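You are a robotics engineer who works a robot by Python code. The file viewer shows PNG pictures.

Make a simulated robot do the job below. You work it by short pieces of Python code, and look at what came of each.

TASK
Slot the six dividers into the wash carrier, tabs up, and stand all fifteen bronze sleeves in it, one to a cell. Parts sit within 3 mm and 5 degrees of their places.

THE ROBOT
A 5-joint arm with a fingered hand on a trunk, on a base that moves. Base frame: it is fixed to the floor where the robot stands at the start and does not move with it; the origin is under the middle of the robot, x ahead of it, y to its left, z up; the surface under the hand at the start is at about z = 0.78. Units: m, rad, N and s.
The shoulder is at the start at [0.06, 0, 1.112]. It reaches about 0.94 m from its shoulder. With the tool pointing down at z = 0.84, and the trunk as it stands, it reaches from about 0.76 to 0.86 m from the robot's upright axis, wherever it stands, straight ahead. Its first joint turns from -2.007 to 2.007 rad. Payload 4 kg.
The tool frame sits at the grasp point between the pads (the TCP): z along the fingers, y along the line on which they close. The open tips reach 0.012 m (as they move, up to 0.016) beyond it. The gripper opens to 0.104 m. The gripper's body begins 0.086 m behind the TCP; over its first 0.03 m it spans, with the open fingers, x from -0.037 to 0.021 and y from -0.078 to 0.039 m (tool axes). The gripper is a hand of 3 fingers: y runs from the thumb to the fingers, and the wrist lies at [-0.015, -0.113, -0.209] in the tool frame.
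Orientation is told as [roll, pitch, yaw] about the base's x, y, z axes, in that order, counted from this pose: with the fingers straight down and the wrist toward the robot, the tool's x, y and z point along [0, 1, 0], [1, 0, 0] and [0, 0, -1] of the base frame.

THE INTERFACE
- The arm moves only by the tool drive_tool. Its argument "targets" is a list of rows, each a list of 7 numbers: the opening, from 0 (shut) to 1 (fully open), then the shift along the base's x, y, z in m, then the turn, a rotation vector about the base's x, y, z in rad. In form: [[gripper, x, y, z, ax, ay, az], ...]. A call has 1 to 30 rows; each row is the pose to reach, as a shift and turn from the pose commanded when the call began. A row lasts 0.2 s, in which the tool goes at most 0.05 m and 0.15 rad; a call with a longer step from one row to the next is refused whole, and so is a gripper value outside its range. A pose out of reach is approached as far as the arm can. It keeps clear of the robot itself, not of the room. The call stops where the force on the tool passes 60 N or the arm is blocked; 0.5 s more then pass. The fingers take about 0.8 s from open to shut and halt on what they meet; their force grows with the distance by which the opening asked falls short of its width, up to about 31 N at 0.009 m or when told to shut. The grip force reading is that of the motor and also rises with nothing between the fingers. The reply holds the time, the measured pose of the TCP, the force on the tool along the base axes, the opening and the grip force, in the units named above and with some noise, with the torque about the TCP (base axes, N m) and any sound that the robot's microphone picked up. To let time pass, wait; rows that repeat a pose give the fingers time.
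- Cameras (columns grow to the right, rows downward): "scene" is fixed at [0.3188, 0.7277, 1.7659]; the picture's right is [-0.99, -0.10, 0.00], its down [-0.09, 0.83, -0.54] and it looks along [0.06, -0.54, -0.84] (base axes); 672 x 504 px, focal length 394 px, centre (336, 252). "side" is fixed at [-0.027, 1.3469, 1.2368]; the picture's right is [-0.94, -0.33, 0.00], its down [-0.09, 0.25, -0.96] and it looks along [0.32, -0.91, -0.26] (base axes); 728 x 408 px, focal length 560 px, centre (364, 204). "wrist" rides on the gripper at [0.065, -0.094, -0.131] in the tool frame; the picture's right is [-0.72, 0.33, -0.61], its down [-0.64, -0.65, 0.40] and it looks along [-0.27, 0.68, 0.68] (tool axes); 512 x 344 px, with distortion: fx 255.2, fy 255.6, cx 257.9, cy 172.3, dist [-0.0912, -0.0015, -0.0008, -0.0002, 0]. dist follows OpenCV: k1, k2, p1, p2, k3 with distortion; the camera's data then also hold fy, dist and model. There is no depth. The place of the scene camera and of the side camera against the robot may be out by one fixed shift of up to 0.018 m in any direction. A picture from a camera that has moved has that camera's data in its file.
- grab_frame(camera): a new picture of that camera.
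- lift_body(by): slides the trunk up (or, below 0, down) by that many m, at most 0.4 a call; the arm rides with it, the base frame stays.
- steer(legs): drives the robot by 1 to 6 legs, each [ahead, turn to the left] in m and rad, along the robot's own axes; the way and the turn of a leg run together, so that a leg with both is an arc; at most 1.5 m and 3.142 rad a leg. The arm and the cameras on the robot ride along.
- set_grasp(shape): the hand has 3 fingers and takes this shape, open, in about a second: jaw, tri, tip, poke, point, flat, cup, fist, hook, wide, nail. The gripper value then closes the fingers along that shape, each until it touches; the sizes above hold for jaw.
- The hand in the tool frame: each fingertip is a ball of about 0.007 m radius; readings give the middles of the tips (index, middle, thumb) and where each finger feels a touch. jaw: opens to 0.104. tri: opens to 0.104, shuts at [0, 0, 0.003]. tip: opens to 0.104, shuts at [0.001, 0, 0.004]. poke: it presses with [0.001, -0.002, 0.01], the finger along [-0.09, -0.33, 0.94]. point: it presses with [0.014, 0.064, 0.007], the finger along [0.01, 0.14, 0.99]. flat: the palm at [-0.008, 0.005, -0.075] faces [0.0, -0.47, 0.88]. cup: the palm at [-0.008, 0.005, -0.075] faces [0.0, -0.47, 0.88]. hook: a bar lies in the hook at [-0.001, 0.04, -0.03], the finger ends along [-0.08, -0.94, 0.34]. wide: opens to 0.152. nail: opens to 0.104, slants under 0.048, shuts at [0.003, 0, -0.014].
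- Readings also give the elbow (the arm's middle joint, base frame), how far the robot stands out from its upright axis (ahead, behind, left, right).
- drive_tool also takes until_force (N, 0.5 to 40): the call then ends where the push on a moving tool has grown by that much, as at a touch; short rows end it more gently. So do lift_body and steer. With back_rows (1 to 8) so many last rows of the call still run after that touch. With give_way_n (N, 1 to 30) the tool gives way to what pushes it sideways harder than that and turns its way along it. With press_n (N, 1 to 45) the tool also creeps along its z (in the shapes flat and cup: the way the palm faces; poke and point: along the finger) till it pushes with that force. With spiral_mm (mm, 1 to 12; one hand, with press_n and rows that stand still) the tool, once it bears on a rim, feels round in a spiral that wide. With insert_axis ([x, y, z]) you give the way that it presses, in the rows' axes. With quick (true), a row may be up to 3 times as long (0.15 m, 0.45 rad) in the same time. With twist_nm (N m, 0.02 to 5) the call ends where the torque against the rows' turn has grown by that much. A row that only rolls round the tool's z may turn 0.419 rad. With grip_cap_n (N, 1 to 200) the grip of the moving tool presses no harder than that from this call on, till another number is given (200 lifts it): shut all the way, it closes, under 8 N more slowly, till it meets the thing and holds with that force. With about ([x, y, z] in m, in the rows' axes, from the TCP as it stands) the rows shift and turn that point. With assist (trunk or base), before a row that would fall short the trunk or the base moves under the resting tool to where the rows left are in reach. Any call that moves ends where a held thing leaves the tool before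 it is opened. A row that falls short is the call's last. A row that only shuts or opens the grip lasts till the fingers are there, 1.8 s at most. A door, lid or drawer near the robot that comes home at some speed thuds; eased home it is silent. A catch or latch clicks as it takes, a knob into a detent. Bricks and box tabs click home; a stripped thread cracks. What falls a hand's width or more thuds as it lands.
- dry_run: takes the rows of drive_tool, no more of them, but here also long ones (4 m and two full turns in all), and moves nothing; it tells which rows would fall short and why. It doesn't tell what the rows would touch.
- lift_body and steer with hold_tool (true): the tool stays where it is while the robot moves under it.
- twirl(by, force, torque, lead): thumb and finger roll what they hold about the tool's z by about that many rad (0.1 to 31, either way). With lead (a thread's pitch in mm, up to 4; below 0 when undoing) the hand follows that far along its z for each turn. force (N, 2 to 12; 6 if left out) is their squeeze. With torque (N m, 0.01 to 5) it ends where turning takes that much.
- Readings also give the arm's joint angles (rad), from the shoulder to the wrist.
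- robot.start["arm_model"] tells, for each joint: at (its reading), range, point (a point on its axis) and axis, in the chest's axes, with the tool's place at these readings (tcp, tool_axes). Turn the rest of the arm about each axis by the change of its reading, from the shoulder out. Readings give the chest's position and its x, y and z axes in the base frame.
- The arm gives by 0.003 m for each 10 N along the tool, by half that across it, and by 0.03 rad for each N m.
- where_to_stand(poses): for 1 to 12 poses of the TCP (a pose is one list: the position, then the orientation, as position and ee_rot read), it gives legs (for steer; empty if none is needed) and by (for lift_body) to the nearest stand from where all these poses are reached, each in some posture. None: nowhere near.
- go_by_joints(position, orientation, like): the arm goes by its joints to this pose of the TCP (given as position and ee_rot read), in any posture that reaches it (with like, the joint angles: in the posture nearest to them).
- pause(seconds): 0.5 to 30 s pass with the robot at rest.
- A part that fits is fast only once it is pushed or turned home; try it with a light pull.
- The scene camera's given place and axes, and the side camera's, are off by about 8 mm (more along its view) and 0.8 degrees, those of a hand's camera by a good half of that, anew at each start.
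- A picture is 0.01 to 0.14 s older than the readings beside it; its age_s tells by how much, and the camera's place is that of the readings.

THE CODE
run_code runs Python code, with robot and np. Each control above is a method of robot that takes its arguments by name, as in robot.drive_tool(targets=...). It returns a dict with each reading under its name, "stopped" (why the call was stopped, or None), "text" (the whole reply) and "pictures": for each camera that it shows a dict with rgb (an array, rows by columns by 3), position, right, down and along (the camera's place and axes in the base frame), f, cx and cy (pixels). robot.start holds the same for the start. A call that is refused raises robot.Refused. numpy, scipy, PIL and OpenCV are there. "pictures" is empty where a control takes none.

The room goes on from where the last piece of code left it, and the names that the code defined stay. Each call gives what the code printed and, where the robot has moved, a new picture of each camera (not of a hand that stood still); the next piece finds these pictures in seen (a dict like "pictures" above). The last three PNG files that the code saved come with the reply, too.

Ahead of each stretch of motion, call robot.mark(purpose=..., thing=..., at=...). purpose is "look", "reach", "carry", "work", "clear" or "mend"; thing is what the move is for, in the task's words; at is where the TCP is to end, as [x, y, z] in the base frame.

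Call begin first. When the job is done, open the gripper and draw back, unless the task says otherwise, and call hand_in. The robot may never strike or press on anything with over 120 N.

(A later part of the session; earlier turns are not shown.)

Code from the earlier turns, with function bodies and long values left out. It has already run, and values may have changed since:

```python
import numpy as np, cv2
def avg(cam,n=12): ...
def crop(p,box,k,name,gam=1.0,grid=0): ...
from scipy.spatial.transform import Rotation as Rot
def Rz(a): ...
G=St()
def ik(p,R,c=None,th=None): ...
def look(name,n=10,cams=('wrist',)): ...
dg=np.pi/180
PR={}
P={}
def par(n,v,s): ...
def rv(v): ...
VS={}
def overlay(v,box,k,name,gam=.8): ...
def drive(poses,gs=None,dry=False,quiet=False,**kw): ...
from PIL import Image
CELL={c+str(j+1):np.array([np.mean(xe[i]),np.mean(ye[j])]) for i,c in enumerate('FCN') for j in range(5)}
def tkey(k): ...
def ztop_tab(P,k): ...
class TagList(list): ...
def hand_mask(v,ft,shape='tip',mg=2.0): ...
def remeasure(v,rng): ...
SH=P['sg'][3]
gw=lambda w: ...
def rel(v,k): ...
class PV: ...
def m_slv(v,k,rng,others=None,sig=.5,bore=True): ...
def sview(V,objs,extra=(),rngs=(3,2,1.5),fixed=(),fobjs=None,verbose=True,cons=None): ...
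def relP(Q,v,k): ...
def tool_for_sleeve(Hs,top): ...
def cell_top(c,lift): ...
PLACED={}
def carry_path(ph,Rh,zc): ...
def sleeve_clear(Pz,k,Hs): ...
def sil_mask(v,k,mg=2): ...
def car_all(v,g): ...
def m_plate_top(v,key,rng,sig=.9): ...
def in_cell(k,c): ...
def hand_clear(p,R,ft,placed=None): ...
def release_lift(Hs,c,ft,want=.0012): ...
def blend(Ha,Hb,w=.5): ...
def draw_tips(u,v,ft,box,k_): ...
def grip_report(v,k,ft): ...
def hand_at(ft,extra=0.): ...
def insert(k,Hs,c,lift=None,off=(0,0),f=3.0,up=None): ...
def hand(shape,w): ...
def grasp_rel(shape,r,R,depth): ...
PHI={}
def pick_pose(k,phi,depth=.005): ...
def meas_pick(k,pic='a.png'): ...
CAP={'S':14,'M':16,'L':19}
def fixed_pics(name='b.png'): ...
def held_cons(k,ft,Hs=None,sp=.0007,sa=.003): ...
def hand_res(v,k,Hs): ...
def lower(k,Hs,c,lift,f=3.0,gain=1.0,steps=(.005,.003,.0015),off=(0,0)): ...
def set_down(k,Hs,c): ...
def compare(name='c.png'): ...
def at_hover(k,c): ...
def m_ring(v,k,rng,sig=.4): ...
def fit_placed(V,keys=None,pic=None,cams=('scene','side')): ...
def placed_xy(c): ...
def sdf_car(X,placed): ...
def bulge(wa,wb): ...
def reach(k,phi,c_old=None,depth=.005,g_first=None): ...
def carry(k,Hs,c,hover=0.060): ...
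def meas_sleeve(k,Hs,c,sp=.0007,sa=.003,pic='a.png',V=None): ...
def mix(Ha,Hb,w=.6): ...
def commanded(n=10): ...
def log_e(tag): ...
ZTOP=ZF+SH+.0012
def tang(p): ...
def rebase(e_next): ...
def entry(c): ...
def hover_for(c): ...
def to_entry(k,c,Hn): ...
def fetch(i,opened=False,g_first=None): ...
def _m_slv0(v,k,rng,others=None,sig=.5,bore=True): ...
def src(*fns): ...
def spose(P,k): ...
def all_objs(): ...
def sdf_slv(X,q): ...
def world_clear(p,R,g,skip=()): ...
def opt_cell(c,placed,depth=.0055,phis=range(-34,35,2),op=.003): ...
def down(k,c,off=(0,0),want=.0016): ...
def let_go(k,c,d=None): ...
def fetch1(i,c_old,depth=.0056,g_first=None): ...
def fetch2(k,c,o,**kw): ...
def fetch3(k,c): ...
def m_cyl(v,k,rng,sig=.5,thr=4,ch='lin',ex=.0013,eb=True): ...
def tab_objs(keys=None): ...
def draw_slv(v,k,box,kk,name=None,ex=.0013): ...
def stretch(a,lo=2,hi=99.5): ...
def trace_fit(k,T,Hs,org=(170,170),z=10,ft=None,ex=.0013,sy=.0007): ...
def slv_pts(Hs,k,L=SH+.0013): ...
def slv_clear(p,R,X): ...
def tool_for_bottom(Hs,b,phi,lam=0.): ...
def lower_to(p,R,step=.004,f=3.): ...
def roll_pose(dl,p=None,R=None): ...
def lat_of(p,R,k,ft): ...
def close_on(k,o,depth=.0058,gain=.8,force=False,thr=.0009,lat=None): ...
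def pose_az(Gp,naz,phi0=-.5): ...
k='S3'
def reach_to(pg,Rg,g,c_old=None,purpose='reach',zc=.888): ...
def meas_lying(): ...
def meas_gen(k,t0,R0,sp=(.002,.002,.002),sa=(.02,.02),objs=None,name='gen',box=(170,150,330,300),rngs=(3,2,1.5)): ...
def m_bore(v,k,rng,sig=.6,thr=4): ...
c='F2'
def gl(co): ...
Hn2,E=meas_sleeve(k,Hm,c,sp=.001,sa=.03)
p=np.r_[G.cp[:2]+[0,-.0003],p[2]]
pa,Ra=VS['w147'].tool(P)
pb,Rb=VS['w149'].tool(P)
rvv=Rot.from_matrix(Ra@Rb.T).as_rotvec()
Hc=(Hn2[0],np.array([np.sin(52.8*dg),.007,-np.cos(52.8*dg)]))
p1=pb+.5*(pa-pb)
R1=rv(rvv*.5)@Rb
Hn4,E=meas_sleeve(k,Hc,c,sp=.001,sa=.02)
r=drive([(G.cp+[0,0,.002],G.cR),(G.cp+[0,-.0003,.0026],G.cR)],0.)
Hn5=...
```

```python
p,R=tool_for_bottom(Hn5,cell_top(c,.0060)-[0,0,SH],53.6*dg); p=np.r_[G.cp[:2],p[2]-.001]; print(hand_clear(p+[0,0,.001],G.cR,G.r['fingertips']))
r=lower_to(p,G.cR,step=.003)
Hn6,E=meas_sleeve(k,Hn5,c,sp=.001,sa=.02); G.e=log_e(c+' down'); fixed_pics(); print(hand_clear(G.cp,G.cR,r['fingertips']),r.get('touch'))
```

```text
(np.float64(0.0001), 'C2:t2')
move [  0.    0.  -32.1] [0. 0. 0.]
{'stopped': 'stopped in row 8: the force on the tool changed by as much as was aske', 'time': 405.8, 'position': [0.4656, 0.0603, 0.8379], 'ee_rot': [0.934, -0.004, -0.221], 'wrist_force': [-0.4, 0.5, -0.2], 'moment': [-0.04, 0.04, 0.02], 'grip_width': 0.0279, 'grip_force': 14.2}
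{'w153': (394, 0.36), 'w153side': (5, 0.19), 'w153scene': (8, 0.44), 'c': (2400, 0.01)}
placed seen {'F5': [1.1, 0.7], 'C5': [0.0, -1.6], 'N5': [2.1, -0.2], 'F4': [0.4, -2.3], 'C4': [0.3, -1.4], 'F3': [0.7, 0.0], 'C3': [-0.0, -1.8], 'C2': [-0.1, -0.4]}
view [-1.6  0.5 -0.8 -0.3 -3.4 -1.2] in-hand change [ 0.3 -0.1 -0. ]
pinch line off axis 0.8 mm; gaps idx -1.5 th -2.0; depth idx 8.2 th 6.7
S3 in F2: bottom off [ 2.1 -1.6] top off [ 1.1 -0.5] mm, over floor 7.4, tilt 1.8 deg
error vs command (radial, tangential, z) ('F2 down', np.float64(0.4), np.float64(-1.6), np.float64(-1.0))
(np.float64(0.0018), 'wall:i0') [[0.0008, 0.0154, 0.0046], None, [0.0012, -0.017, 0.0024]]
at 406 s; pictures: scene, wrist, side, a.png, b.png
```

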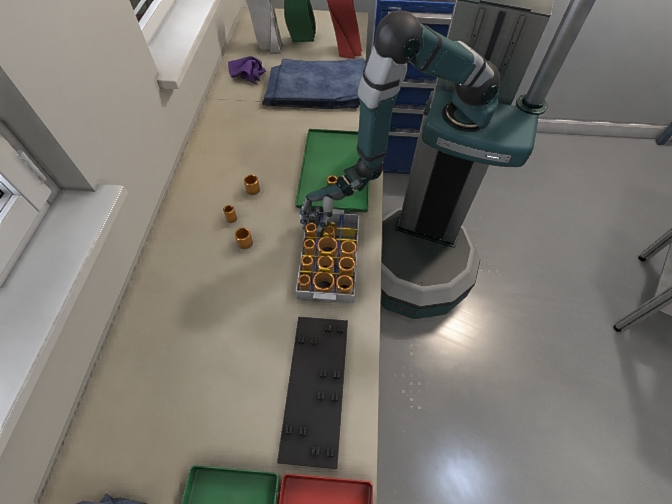

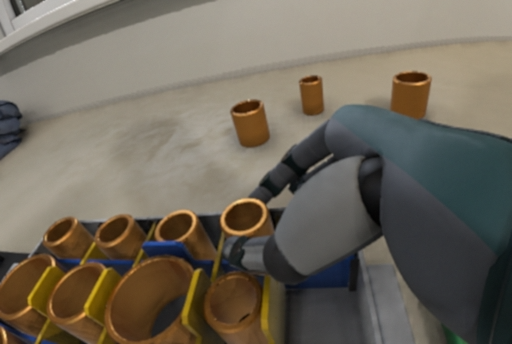

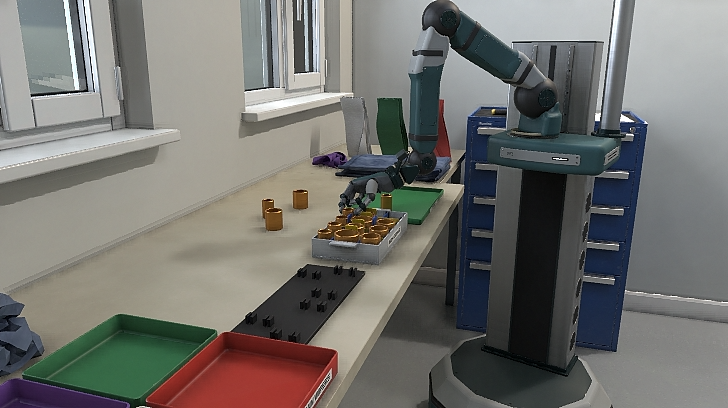

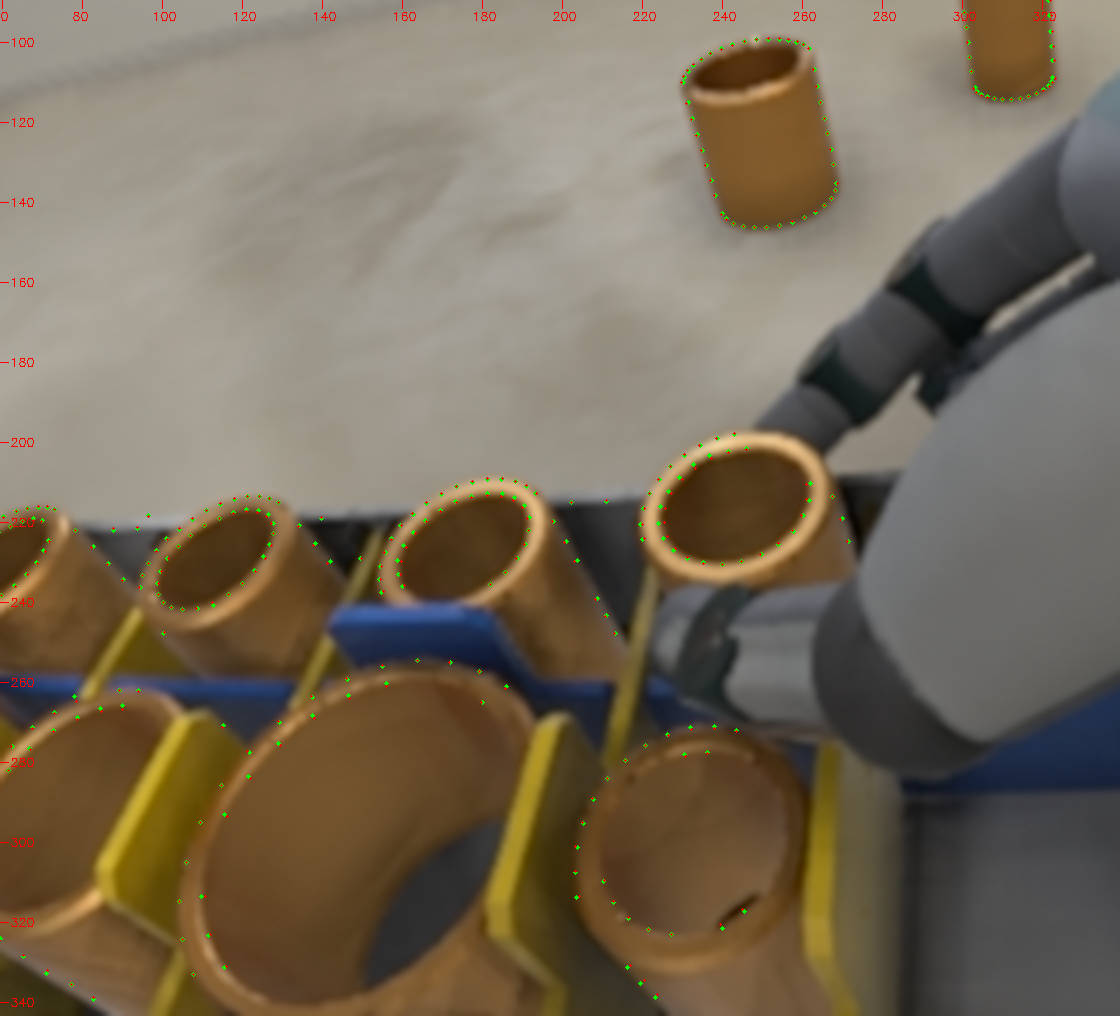

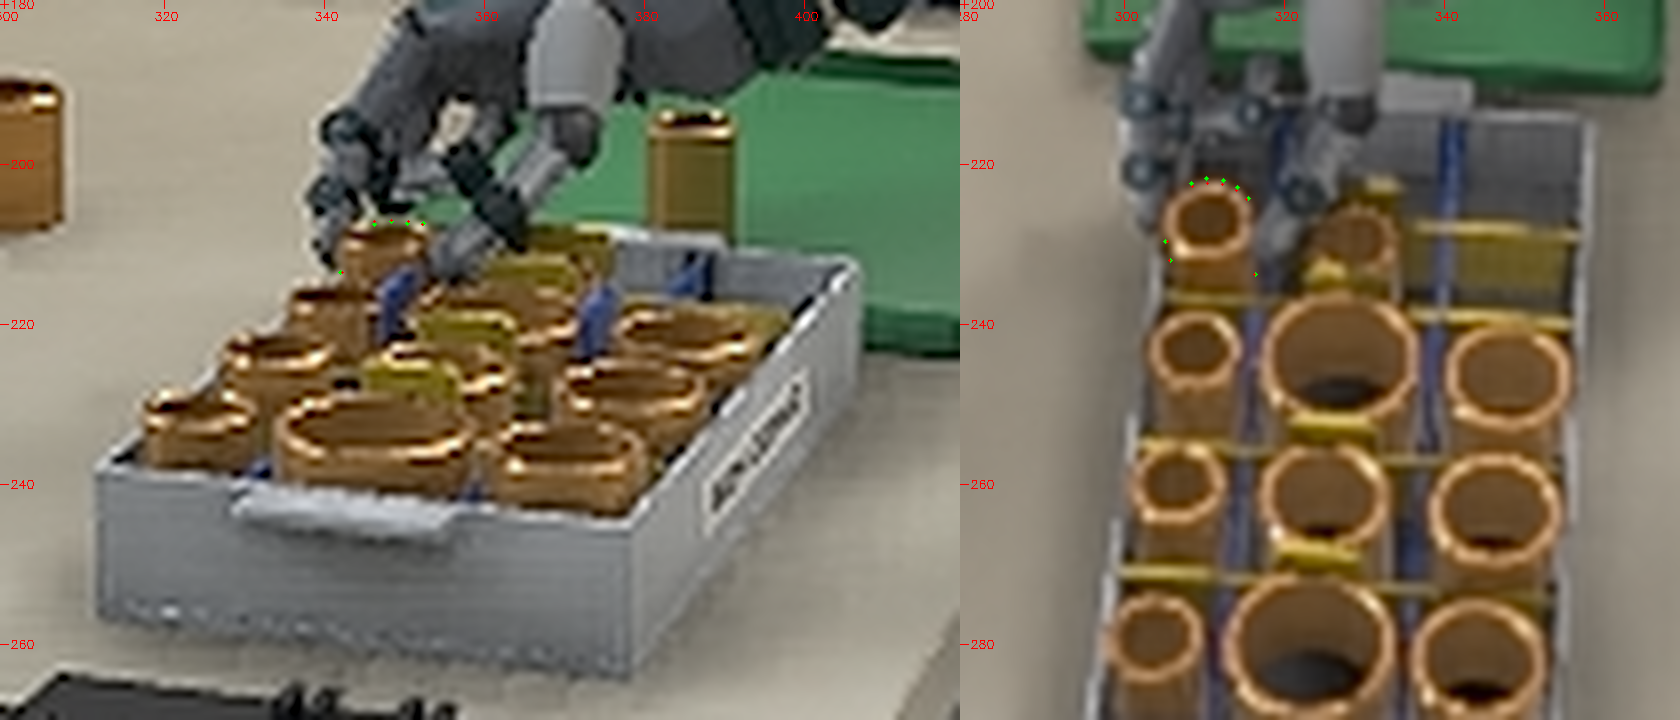

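```python
ft=G.r['fingertips']; kk=P['car']; print(ft)
for ex in(0,.002,.0035):
    X,rr=hand_at(ft,ex); d,names=sdf_car((G.cp+X@G.cR.T-[kk[0],kk[1],0])@Rz(kk[2]),list(PLACED)); d=d-rr[:,None]
    print(ex,[(names[j],'ti'[d[:,j].argmin()//5]+str(d[:,j].argmin()%5),round(d[:,j].min()*1000,1)) for j in np.argsort(d.min(0))[:5]])
crop(G.V['wrist'],(180,170,330,344),7,'a.png',gam=.7,grid=10)
Image.fromarray(np.hstack([crop(avg('side',12),(330,185,385,230),16,None,grid=10),crop(avg('scene',12),(295,205,340,250),16,None,grid=10)])).save('b.png')
```

```text
[[0.0006, 0.0198, 0.0039], [-0.0092, -0.0031, -0.0574], [0.0008, -0.0217, 0.0028]]
0 [('wall', 'i0', np.float64(1.8)), ('tab', 't3', np.float64(4.0)), ('C2', 't2', np.float64(4.7)), ('div', 't0', np.float64(6.8)), ('rib', 'i0', np.float64(7.1))]
0.002 [('wall', 'i0', np.float64(2.2)), ('tab', 't2', np.float64(3.6)), ('C2', 't2', np.float64(3.8)), ('div', 't0', np.float64(6.8)), ('rib', 'i0', np.float64(7.5))]
0.0035 [('wall', 'i0', np.float64(2.7)), ('tab', 't2', np.float64(3.1)), ('C2', 't2', np.float64(3.1)), ('div', 't0', np.float64(6.8)), ('rib', 'i0', np.float64(8.0))]
at 406 s; pictures: a.png, b.png
```

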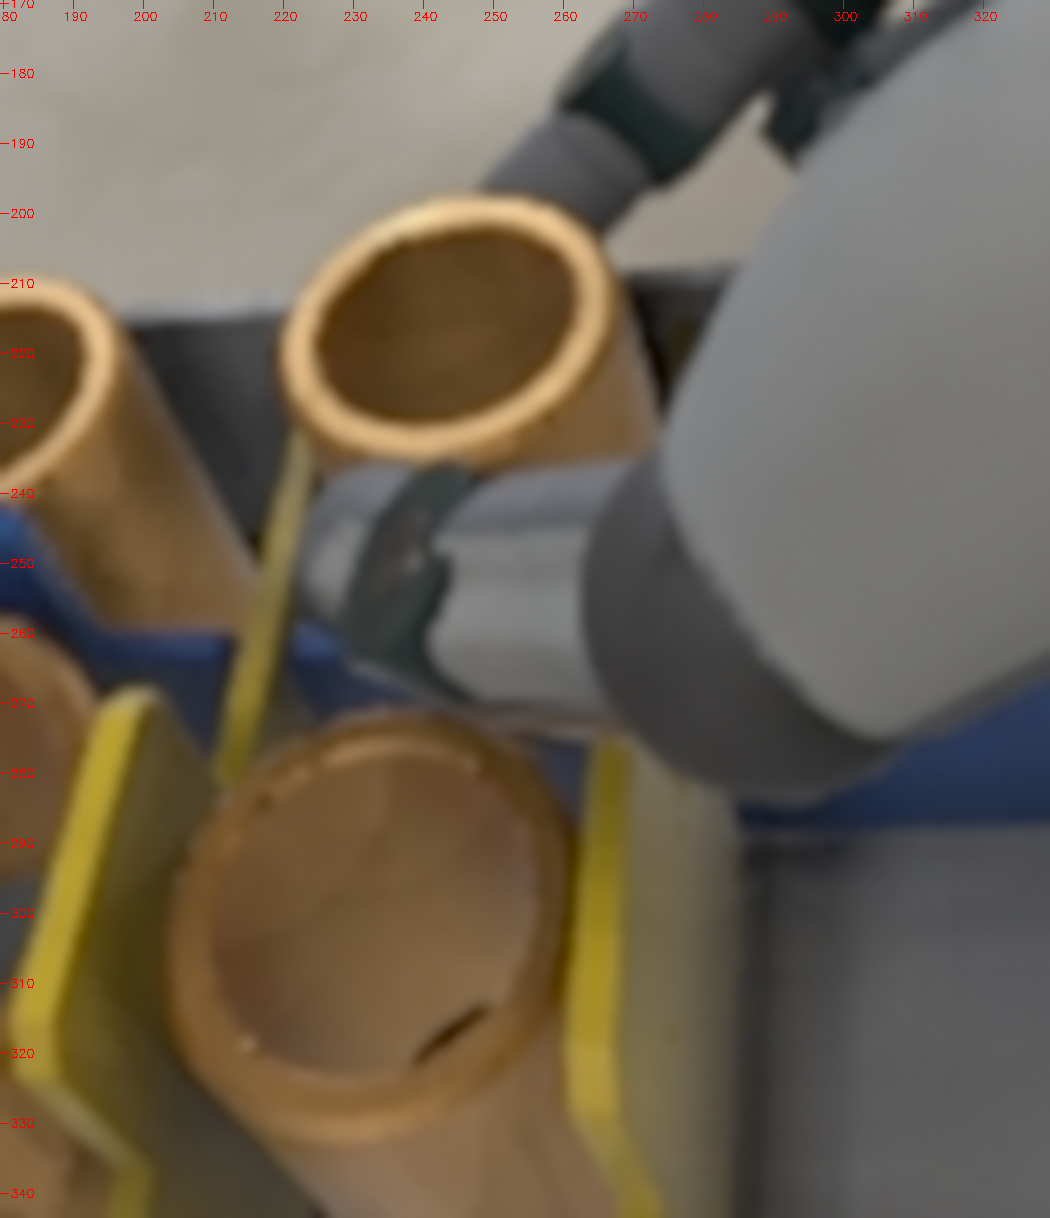

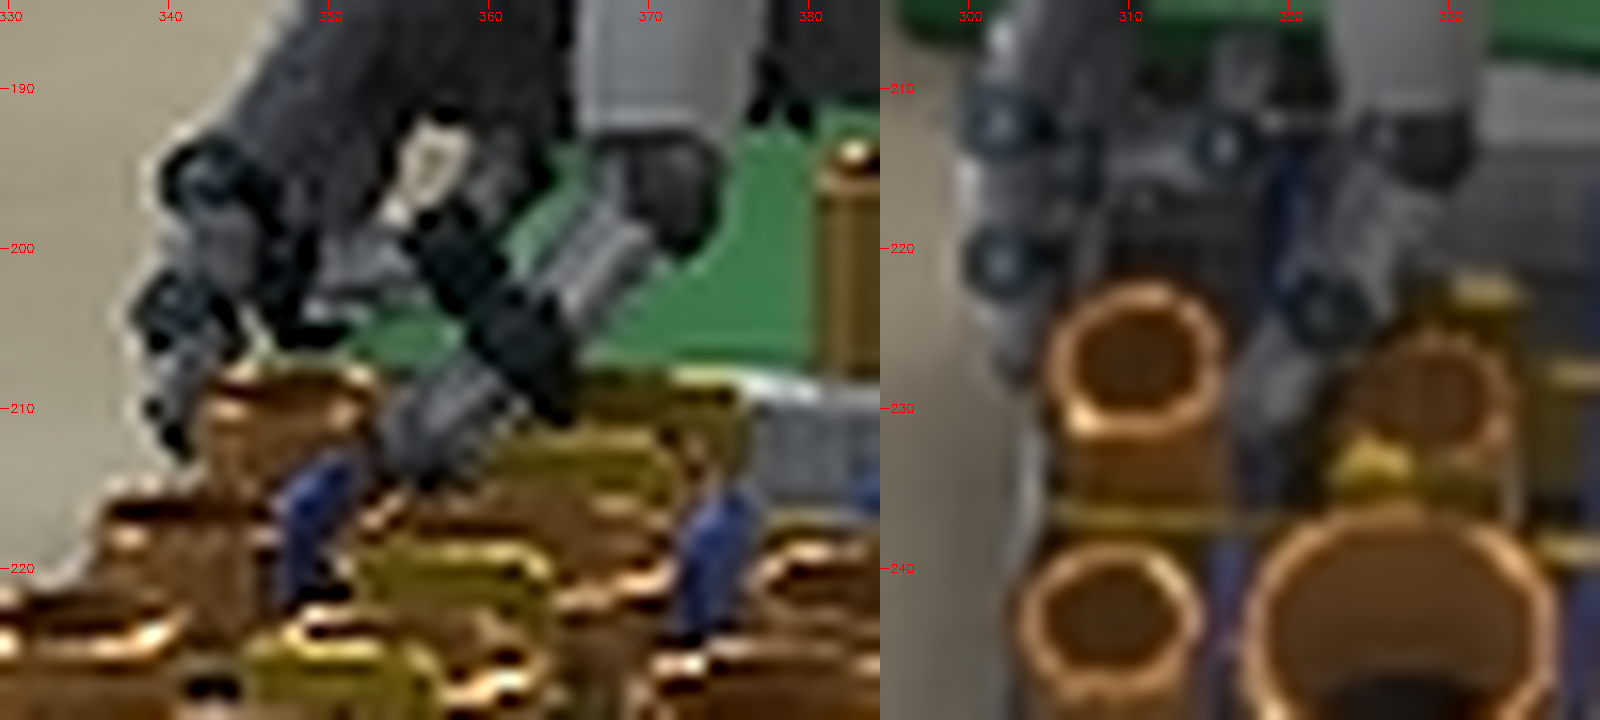

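```python
t_,R_=spose(P,k); P[tkey(k)][:2]=(t_-R_[:,2]*SH/2)[:2]
let_go(k,c)
def after_release(k,c):
    V=look('rel'+c,10,('wrist','side','scene')); pl=[tkey(q) for q in PLACED.values()]
    for q in PLACED.values():
        if q!=k: t=P[tkey(q)]; par(tkey(q),[t[0],t[1],ZTOP,0,0],[.0012,.0012,.0003,.002,.002])
    PR[tkey(k)][1][:]=[.003,.003,.002,.01,.01]
    v=sview(V,all_objs(),pl,rngs=(4,3,2,1.5)); print({c_:((placed_xy(c_)-CELL[c_])*1000).round(1).tolist() for c_ in PLACED},'z, tilt',P[tkey(k)][2:]); grip_report(v,k,V['r']['fingertips']); overlay(v,(130,140,350,340),5,'a.png'); G.cp,G.cR=v.tool(P); G.v=v; G.V=V
after_release(k,c)
```

```text
open 0.0332 [[0.0007, 0.0231, 0.0037], [-0.0092, -0.0031, -0.0574], [0.0011, -0.024, 0.0015]] touch [None, None, [-0.0077, -0.0352, -0.0235]] {}
{'w154': (393, 0.38)}
{'F5': [1.0, 0.8], 'C5': [-0.0, -1.6], 'N5': [2.1, -0.2], 'F4': [0.5, -2.3], 'C4': [0.3, -1.2], 'N4': [-1.1, -0.6], 'F3': [0.8, 0.1], 'C3': [-0.0, -1.5], 'N3': [-1.7, 1.3], 'C2': [-0.4, -0.2], 'F2': [-0.7, -1.7]} z, tilt [0.837  0.0009 0.0006]
pinch line off axis 0.4 mm; gaps idx 3.2 th -1.1; depth idx 4.2 th 2.9
at 407 s; pictures: scene, wrist, side, a.png
```

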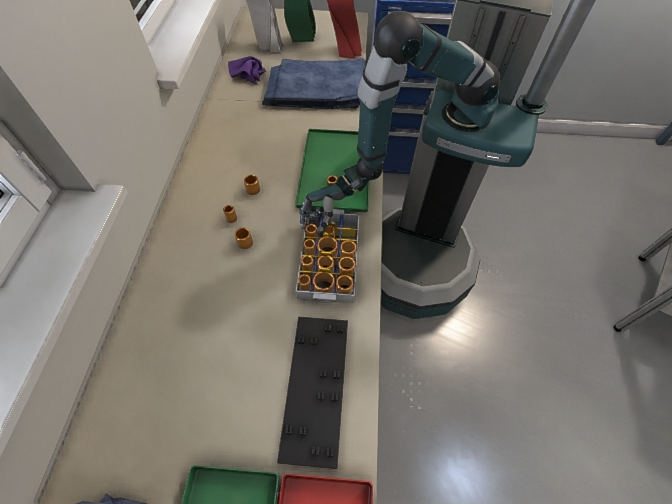

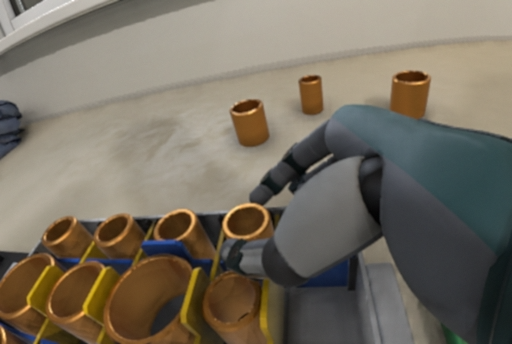

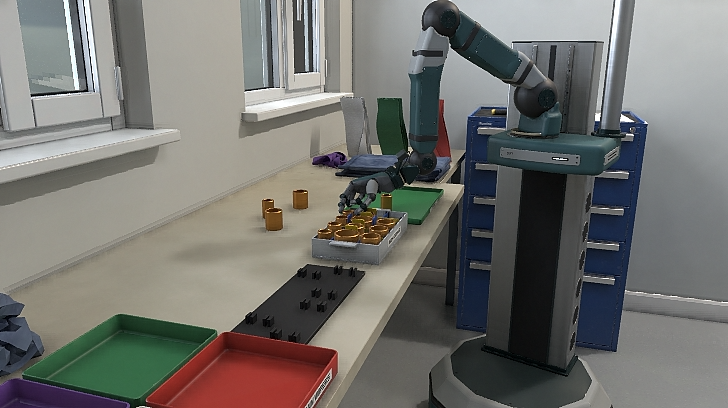

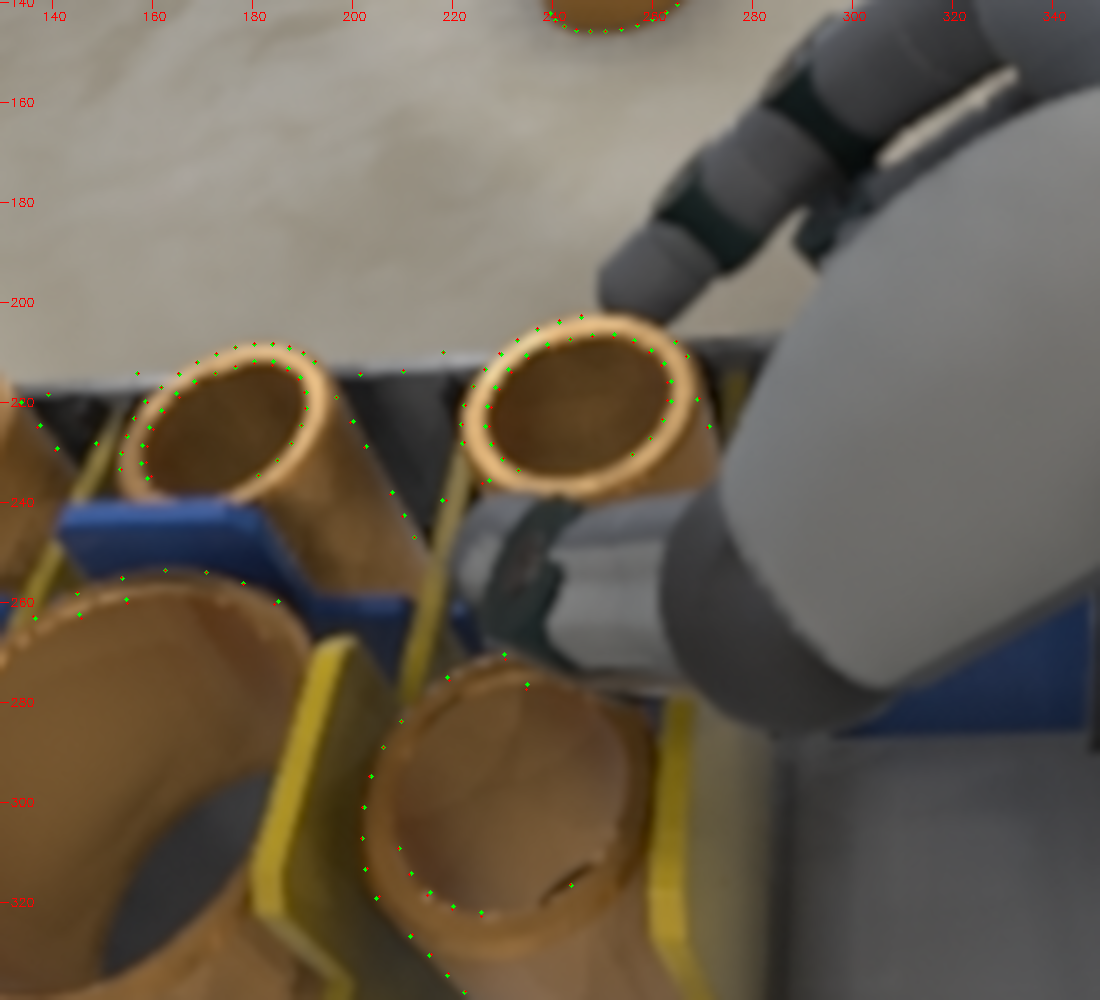

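```python
t_=P[tkey(k)]; P[tkey(k)][:3]=[t_[0]+.001,t_[1],ZTOP]
opt_cell('N2',list(PLACED),depth=.0058,phis=range(-24,13,3))
for f in(-12,-9,-6): pg,Rg=pick_pose('S6',f*dg,.0058); print(f,ik(pg,Rg)[0],ik(pg+[0,0,.09],Rg)[0])
```

```text
-24 -2.5 N3      -1.8 N3      -0.8 N3       0.6 N3       2.3 N3       3.8 N3     
-21 -2.0 N3      -0.9 N3      -0.0 N3       1.3 N3       2.9 N3       4.4 N3     
-18 -1.2 N3       0.2 N3       1.0 N3       2.2 N3       3.7 N3       5.2 N3     
-15 -0.2 N3       1.1 N3       2.4 N3       3.4 N3       4.7 N3       6.2 N3     
-12  1.3 N3       2.5 N3       4.0 N3       4.9 N3       6.1 N3       7.4 N3     
-9  1.1 rib      2.3 rib      4.1 tab      4.7 tab      5.6 tab      7.2 tab    
-6  0.3 rib      1.7 rib      3.6 rib      4.7 tab      5.6 tab      7.3 tab    
-3 -0.2 rib      1.3 rib      3.2 rib      5.2 rib      6.4 tab      8.1 tab    
0 -0.4 rib      1.1 rib      3.1 rib      4.7 wall     6.4 wall     9.1 wall   
3 -0.4 rib      0.8 wall     2.4 wall     4.1 wall     5.9 wall     8.7 wall   
6 -1.1 wall     0.1 wall     1.8 wall     3.6 wall     5.5 wall     8.3 wall   
9 -1.7 wall    -0.4 wall     1.4 wall     3.3 wall     5.2 wall     8.1 wall   
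12 -2.1 wall    -0.8 wall     1.1 wall     3.0 wall     5.0 wall     7.9 wall   
-12 [ 0.9867  0.5251  2.4981 -0.5559 -0.3395] [ 0.9867  0.1954  2.5255 -0.2536 -0.3395]
-9 [ 0.9948  0.5223  2.4917 -0.5344 -0.2573] [ 0.9948  0.1957  2.5177 -0.2338 -0.2573]
-6 [ 1.0031  0.5209  2.4878 -0.5201 -0.1729] [ 1.0031  0.1961  2.513  -0.2206 -0.1729]
at 407 s; pictures: none, as the robot has not moved
```

```python
PHI['N2']=-9*dg; EXTRA=[lambda v,g:m_cyl(v,'S6',g,thr=3,sig=.6)]
k,c,o=fetch1(11,'F2',depth=.0058)
```

```text
16 rows; clear [(4, 'tab'), (9, 'F2'), (8, 'S6'), (6, 'S6'), (6, 'S6')] elbow 2.51
{'stopped': None, 'time': 410.8, 'position': [0.4271, -0.1336, 0.8313], 'ee_rot': [-0.154, 0.0, 0.528], 'wrist_force': [0.1, 0.6, -0.1], 'moment': [0.0, 0.0, -0.02], 'grip_width': 0.0411, 'grip_force': 0.0}
[[-0.0002, 0.0291, 0.0037], [-0.0096, -0.0044, -0.0469], [-0.0003, -0.0286, 0.0029]] None
{'w155': (138, 0.36)}
view [-0.5  0.2  0.2  3.2 -3.2  0.7] eb [0.0001] sleeve [-0.6  0.2] landing [ 0.2  0.3 -1.1]
pinch line off axis 0.6 mm; gaps idx 7.0 th 5.7; depth idx 7.5 th 6.9
error vs command (radial, tangential, z) ('S6 pick', np.float64(0.3), np.float64(-0.3), np.float64(-0.8))
{'plscene': (246, 0.3), 'plside': (175, 0.34)}
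{'F5:S1': [0.7, 1.7], 'C5:L1': [0.1, 0.3], 'N5:M1': [1.1, 1.3], 'F4:S2': [0.1, -2.0], 'C4:M2': [0.5, -0.1], 'N4:M3': [-0.7, 0.1], 'F3:S4': [0.3, 0.5], 'C3:L2': [0.6, -0.1], 'N3:M4': [-1.6, 2.6], 'C2:S5': [0.4, 0.5], 'F2:S3': [0.4, -0.4]}
at 411 s; pictures: scene, wrist, side, a.png, b.png
```

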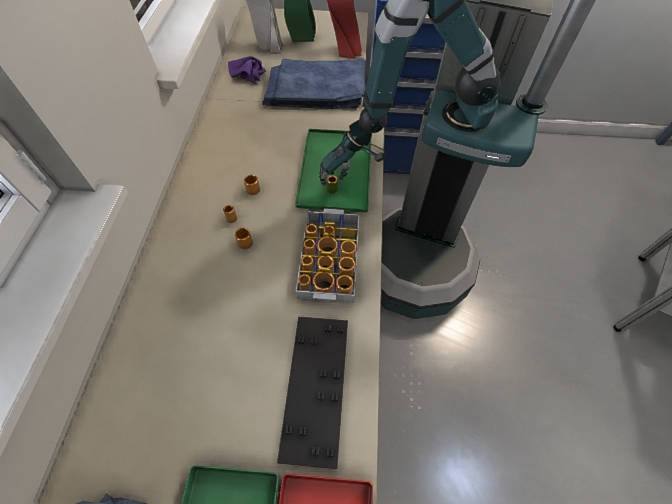

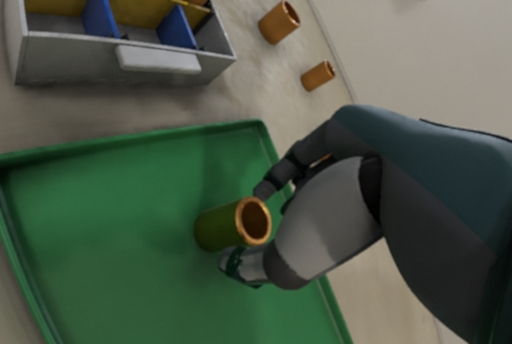

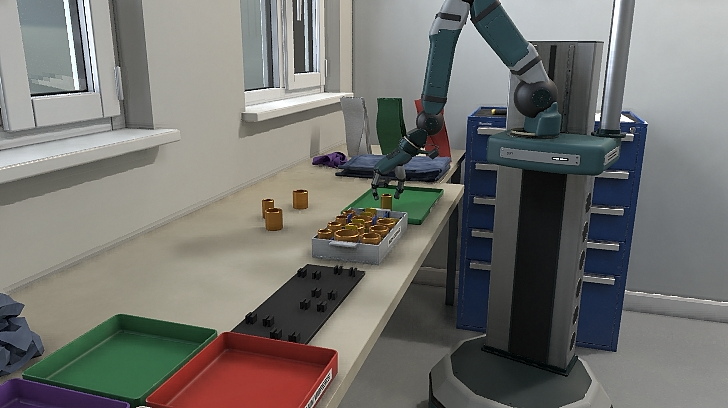

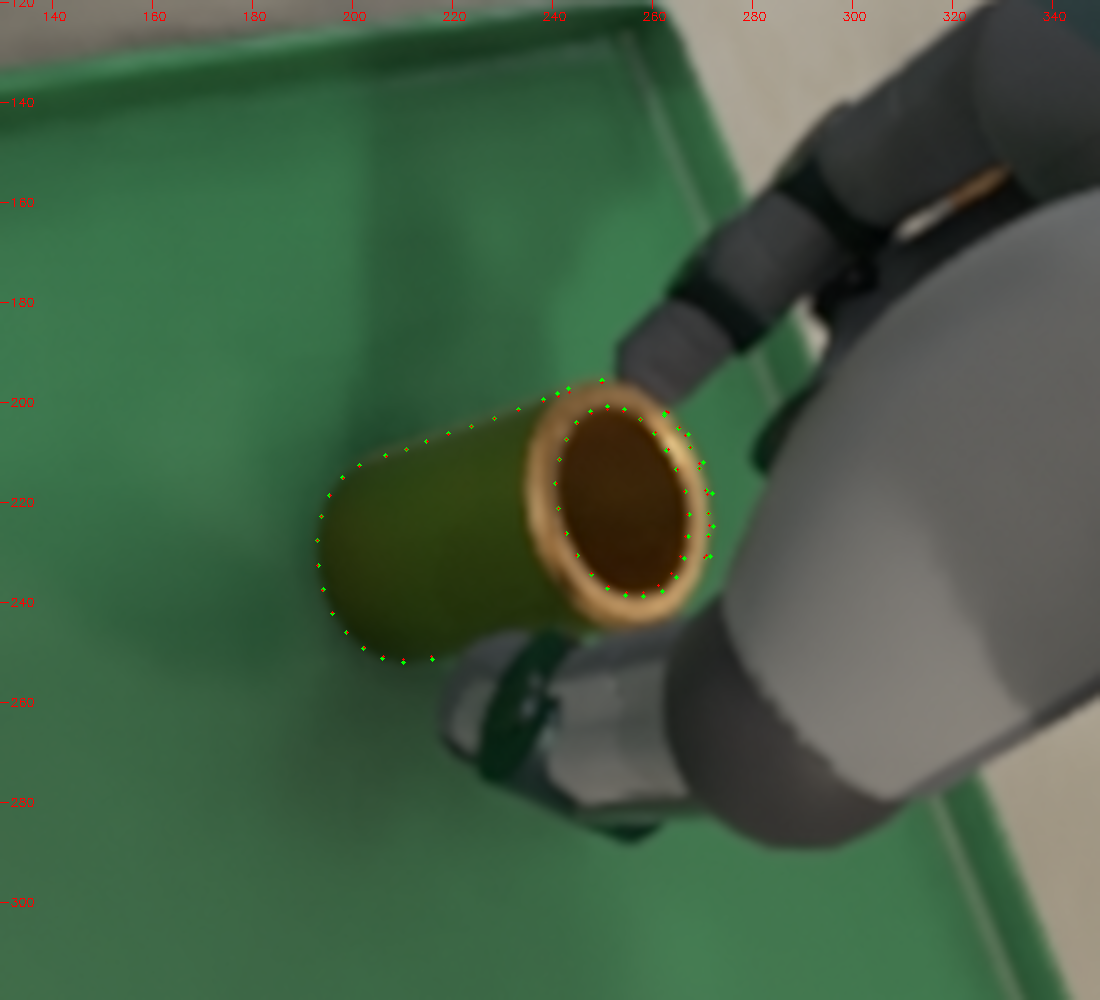

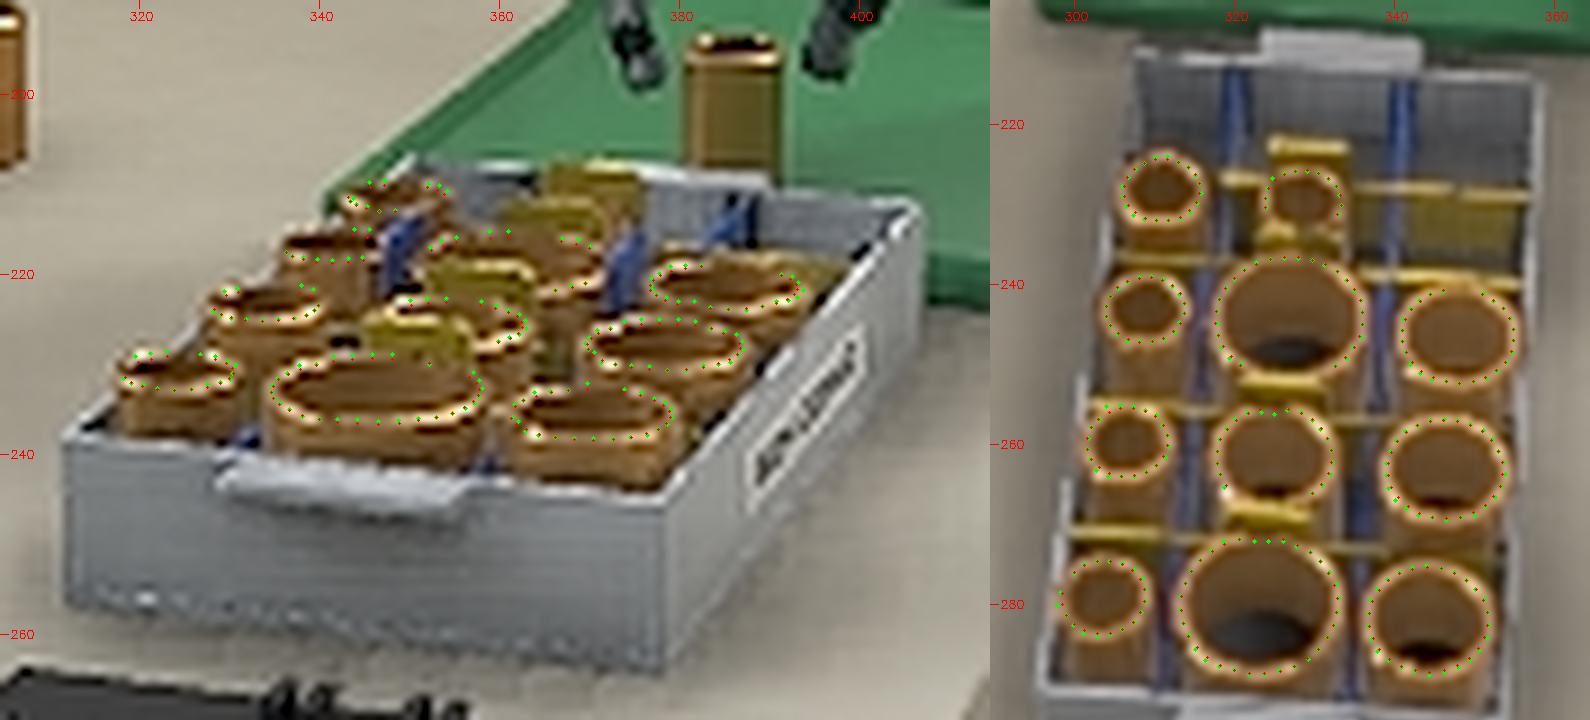

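```python
Hs,o=close_on(k,o); G.Hs=Hs; overlay(G.vp,(130,120,350,320),5,'a.png'); EXTRA=[]
assert abs(o[0])<.0016 and o[2].mean()>.0045 and G.gf>CAP[k[0]]-2.5, 'grip doubtful'
k,c,Hn=fetch3(k,c)
```

```text
dy -1.0 dz 1.1 move [0. 0. 0.]
None 0.026 14.3 [-0.6, -0.2, 0.9] [[0.0003, 0.0194, 0.0041], [-0.0081, -0.0032, -0.0531], [0.0001, -0.0234, 0.0023]] [[-0.002, 0.0149, 0.0038], None, [0.0, -0.0168, 0.0031]]
view [-0.7  0.3  0.1  2.3 -2.1  0.4] moved [-2.1 -0.9  0.4  1.7  1. ] landing [-0.6  0.1  0.1]
pinch line off axis 0.1 mm; gaps idx -0.9 th -1.3; depth idx 8.3 th 6.7
10 rows, clearance 0.0174 elbow 2.36 2.52
{'stopped': None, 'time': 414.8, 'position': [0.3592, 0.0637, 0.8867], 'ee_rot': [-0.153, -0.005, 1.006], 'wrist_force': [0.4, 0.6, -0.9], 'moment': [0.03, 0.02, 0.0], 'grip_width': 0.0257, 'grip_force': 13.6}
[[0.0003, 0.0194, 0.0041], [-0.0073, -0.0037, -0.0585], [0.0001, -0.0234, 0.0023]] [[0.0004, 0.0143, 0.004], None, [0.0001, -0.0174, 0.0023]]
{'w157': (366, 0.36), 'w157side': (16, 0.13), 'w157scene': (11, 1.54), 'c': (2400, 0.02)}
placed seen {'F5': [1.9, 1.4], 'C5': [0.3, -1.7], 'N5': [1.7, 0.2], 'F4': [1.5, -1.8], 'C4': [1.4, -0.8], 'N4': [-0.0, -0.9], 'F3': [0.9, -0.2], 'C3': [1.2, -0.9], 'N3': [-0.7, 1.7]}
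view [ 0.2  0.3 -0.9 -1.8 -1.9 -2.6] in-hand change [ 0.1 -0.   0.3]
pinch line off axis 0.2 mm; gaps idx -0.8 th -1.4; depth idx 8.0 th 6.4
S6 in N2: bottom off [ 0.8 -1.2] top off [ 0.8 -1.4] mm, over floor 54.5, tilt 0.2 deg
landing [ 0.9 -1.3 -1.2]
outline change px {6: -0.4, 7: -0.6, 8: 0.3}
release (np.float64(0.0025), (np.float64(0.0014), 'rib:t0'))
error vs command (radial, tangential, z) ('N2 hover', np.float64(-1.1), np.float64(-0.8), np.float64(-1.4))
at 415 s; pictures: scene, wrist, side, a.png, b.png, c.png
```

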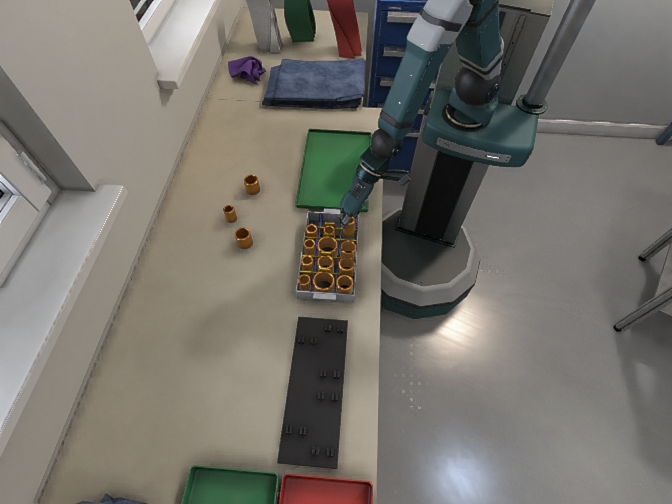

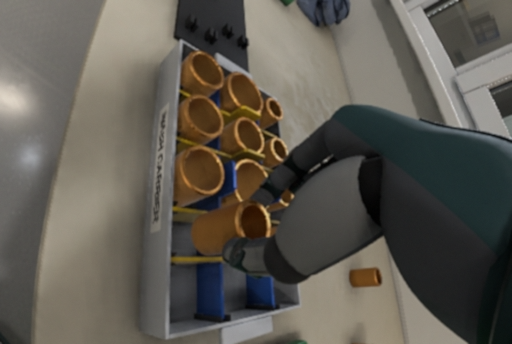

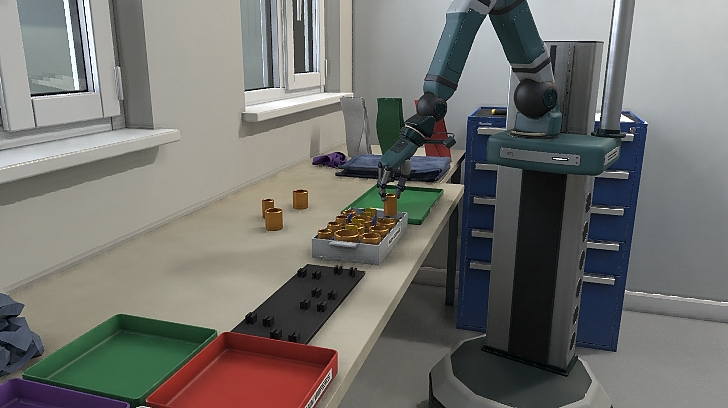

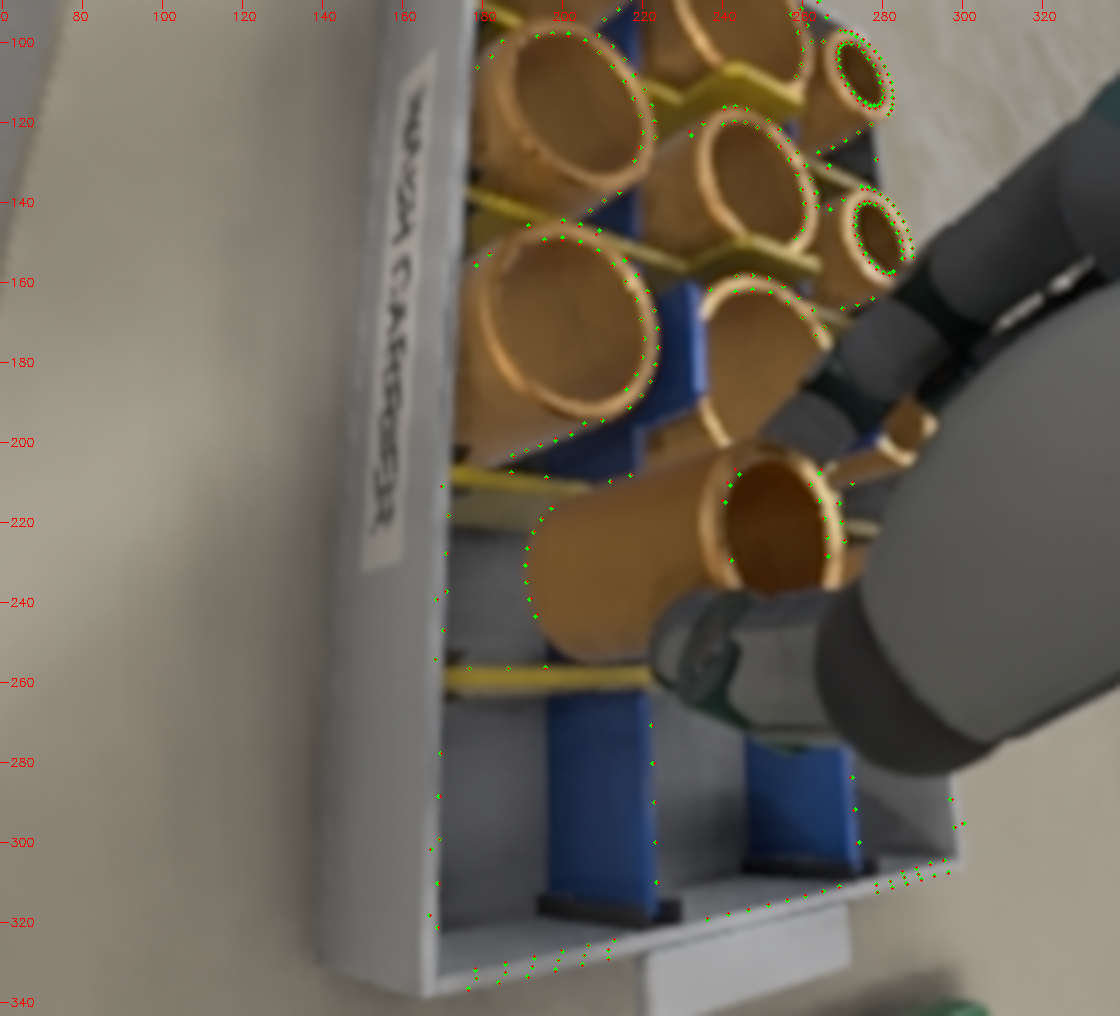

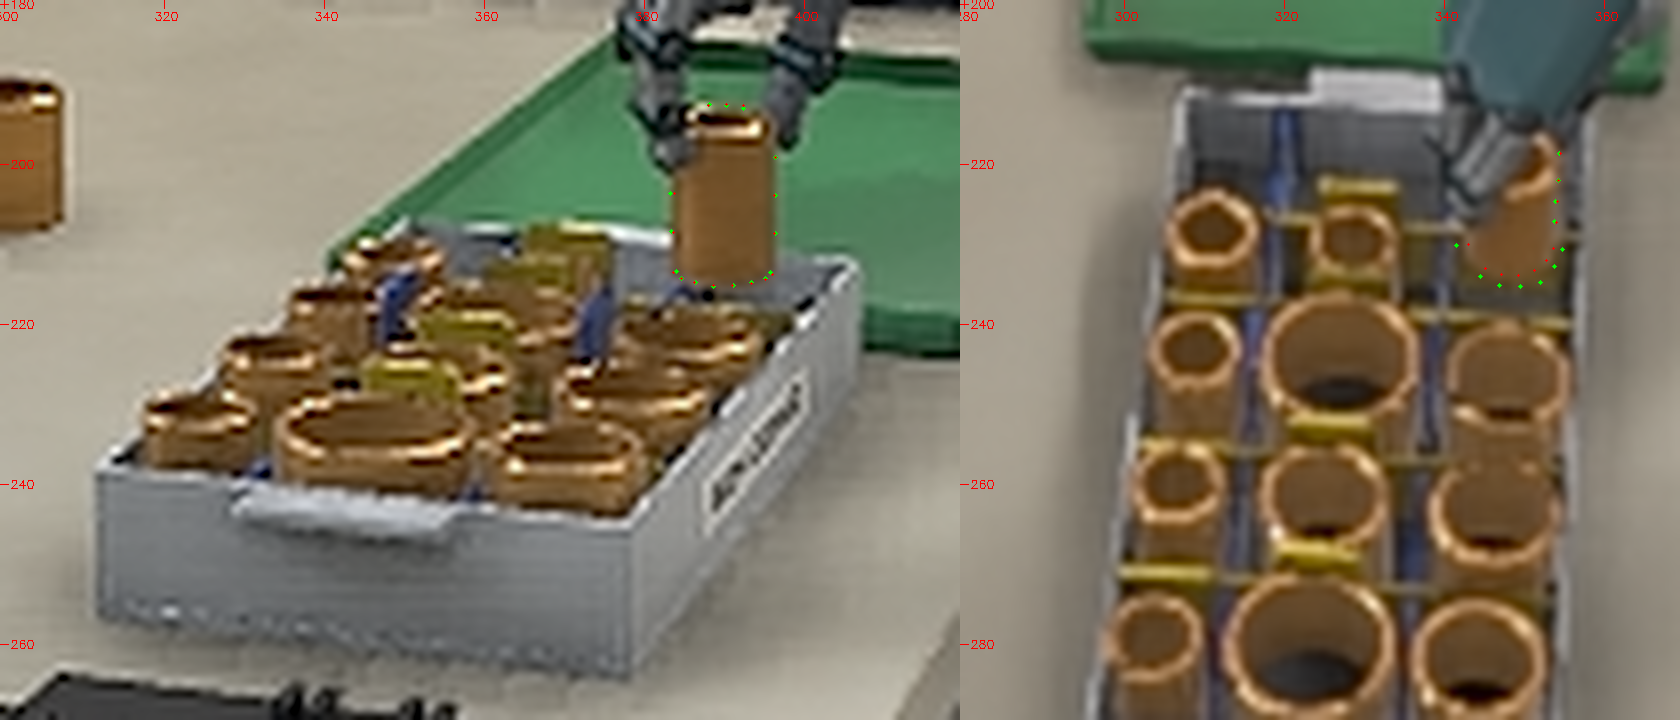

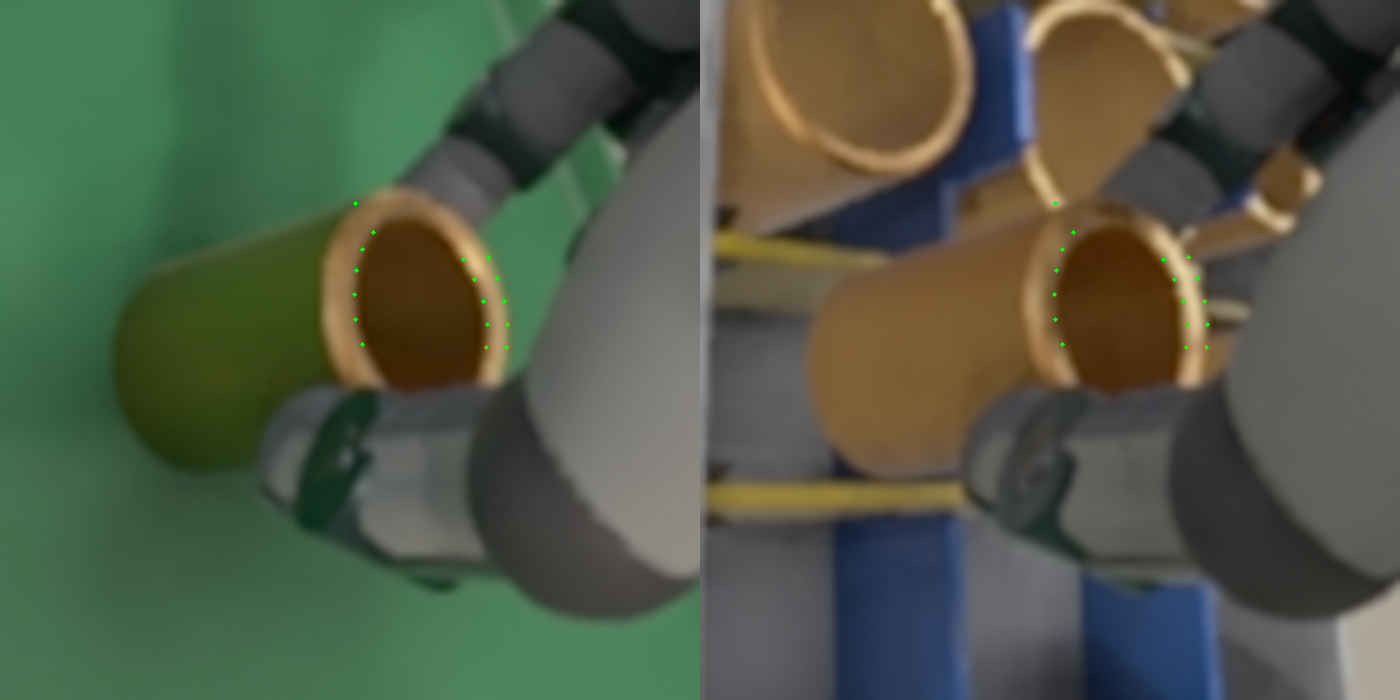

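```python
E=to_entry(k,c,Hn)
```

```text
move [ -0.7   0.3 -10.1] [-0.003  0.002  0.005]
{'stopped': None, 'time': 415.9, 'position': [0.3574, 0.0641, 0.8782], 'ee_rot': [-0.158, 0.0, 1.016], 'wrist_force': [-0.6, -0.6, -2.0], 'moment': [0.01, 0.01, 0.03], 'grip_width': 0.0257, 'grip_force': 14.2}
{'w158': (342, 0.33), 'w158side': (8, 0.28), 'w158scene': (11, 0.4), 'c': (2400, 0.02)}
placed seen {'F5': [2.2, 1.6], 'C5': [0.6, -1.4], 'N5': [1.9, 0.7], 'F4': [2.3, -1.2], 'C4': [1.7, -0.4], 'N4': [-0.0, -0.5], 'C3': [1.8, -0.8], 'N3': [-0.5, 1.8]}
view [-1.7  0.6 -0.9 -1.1 -3.  -2.6] in-hand change [ 0.1 -0.1  0.2]
pinch line off axis 0.2 mm; gaps idx -0.8 th -1.4; depth idx 8.0 th 6.5
S6 in N2: bottom off [-0.  -0.5] top off [-0.  -0.2] mm, over floor 44.8, tilt 0.3 deg
error vs command (radial, tangential, z) ('N2 entry', np.float64(-0.4), np.float64(-0.0), np.float64(-1.2))
at 416 s; pictures: scene, wrist, side, a.png, b.png
```

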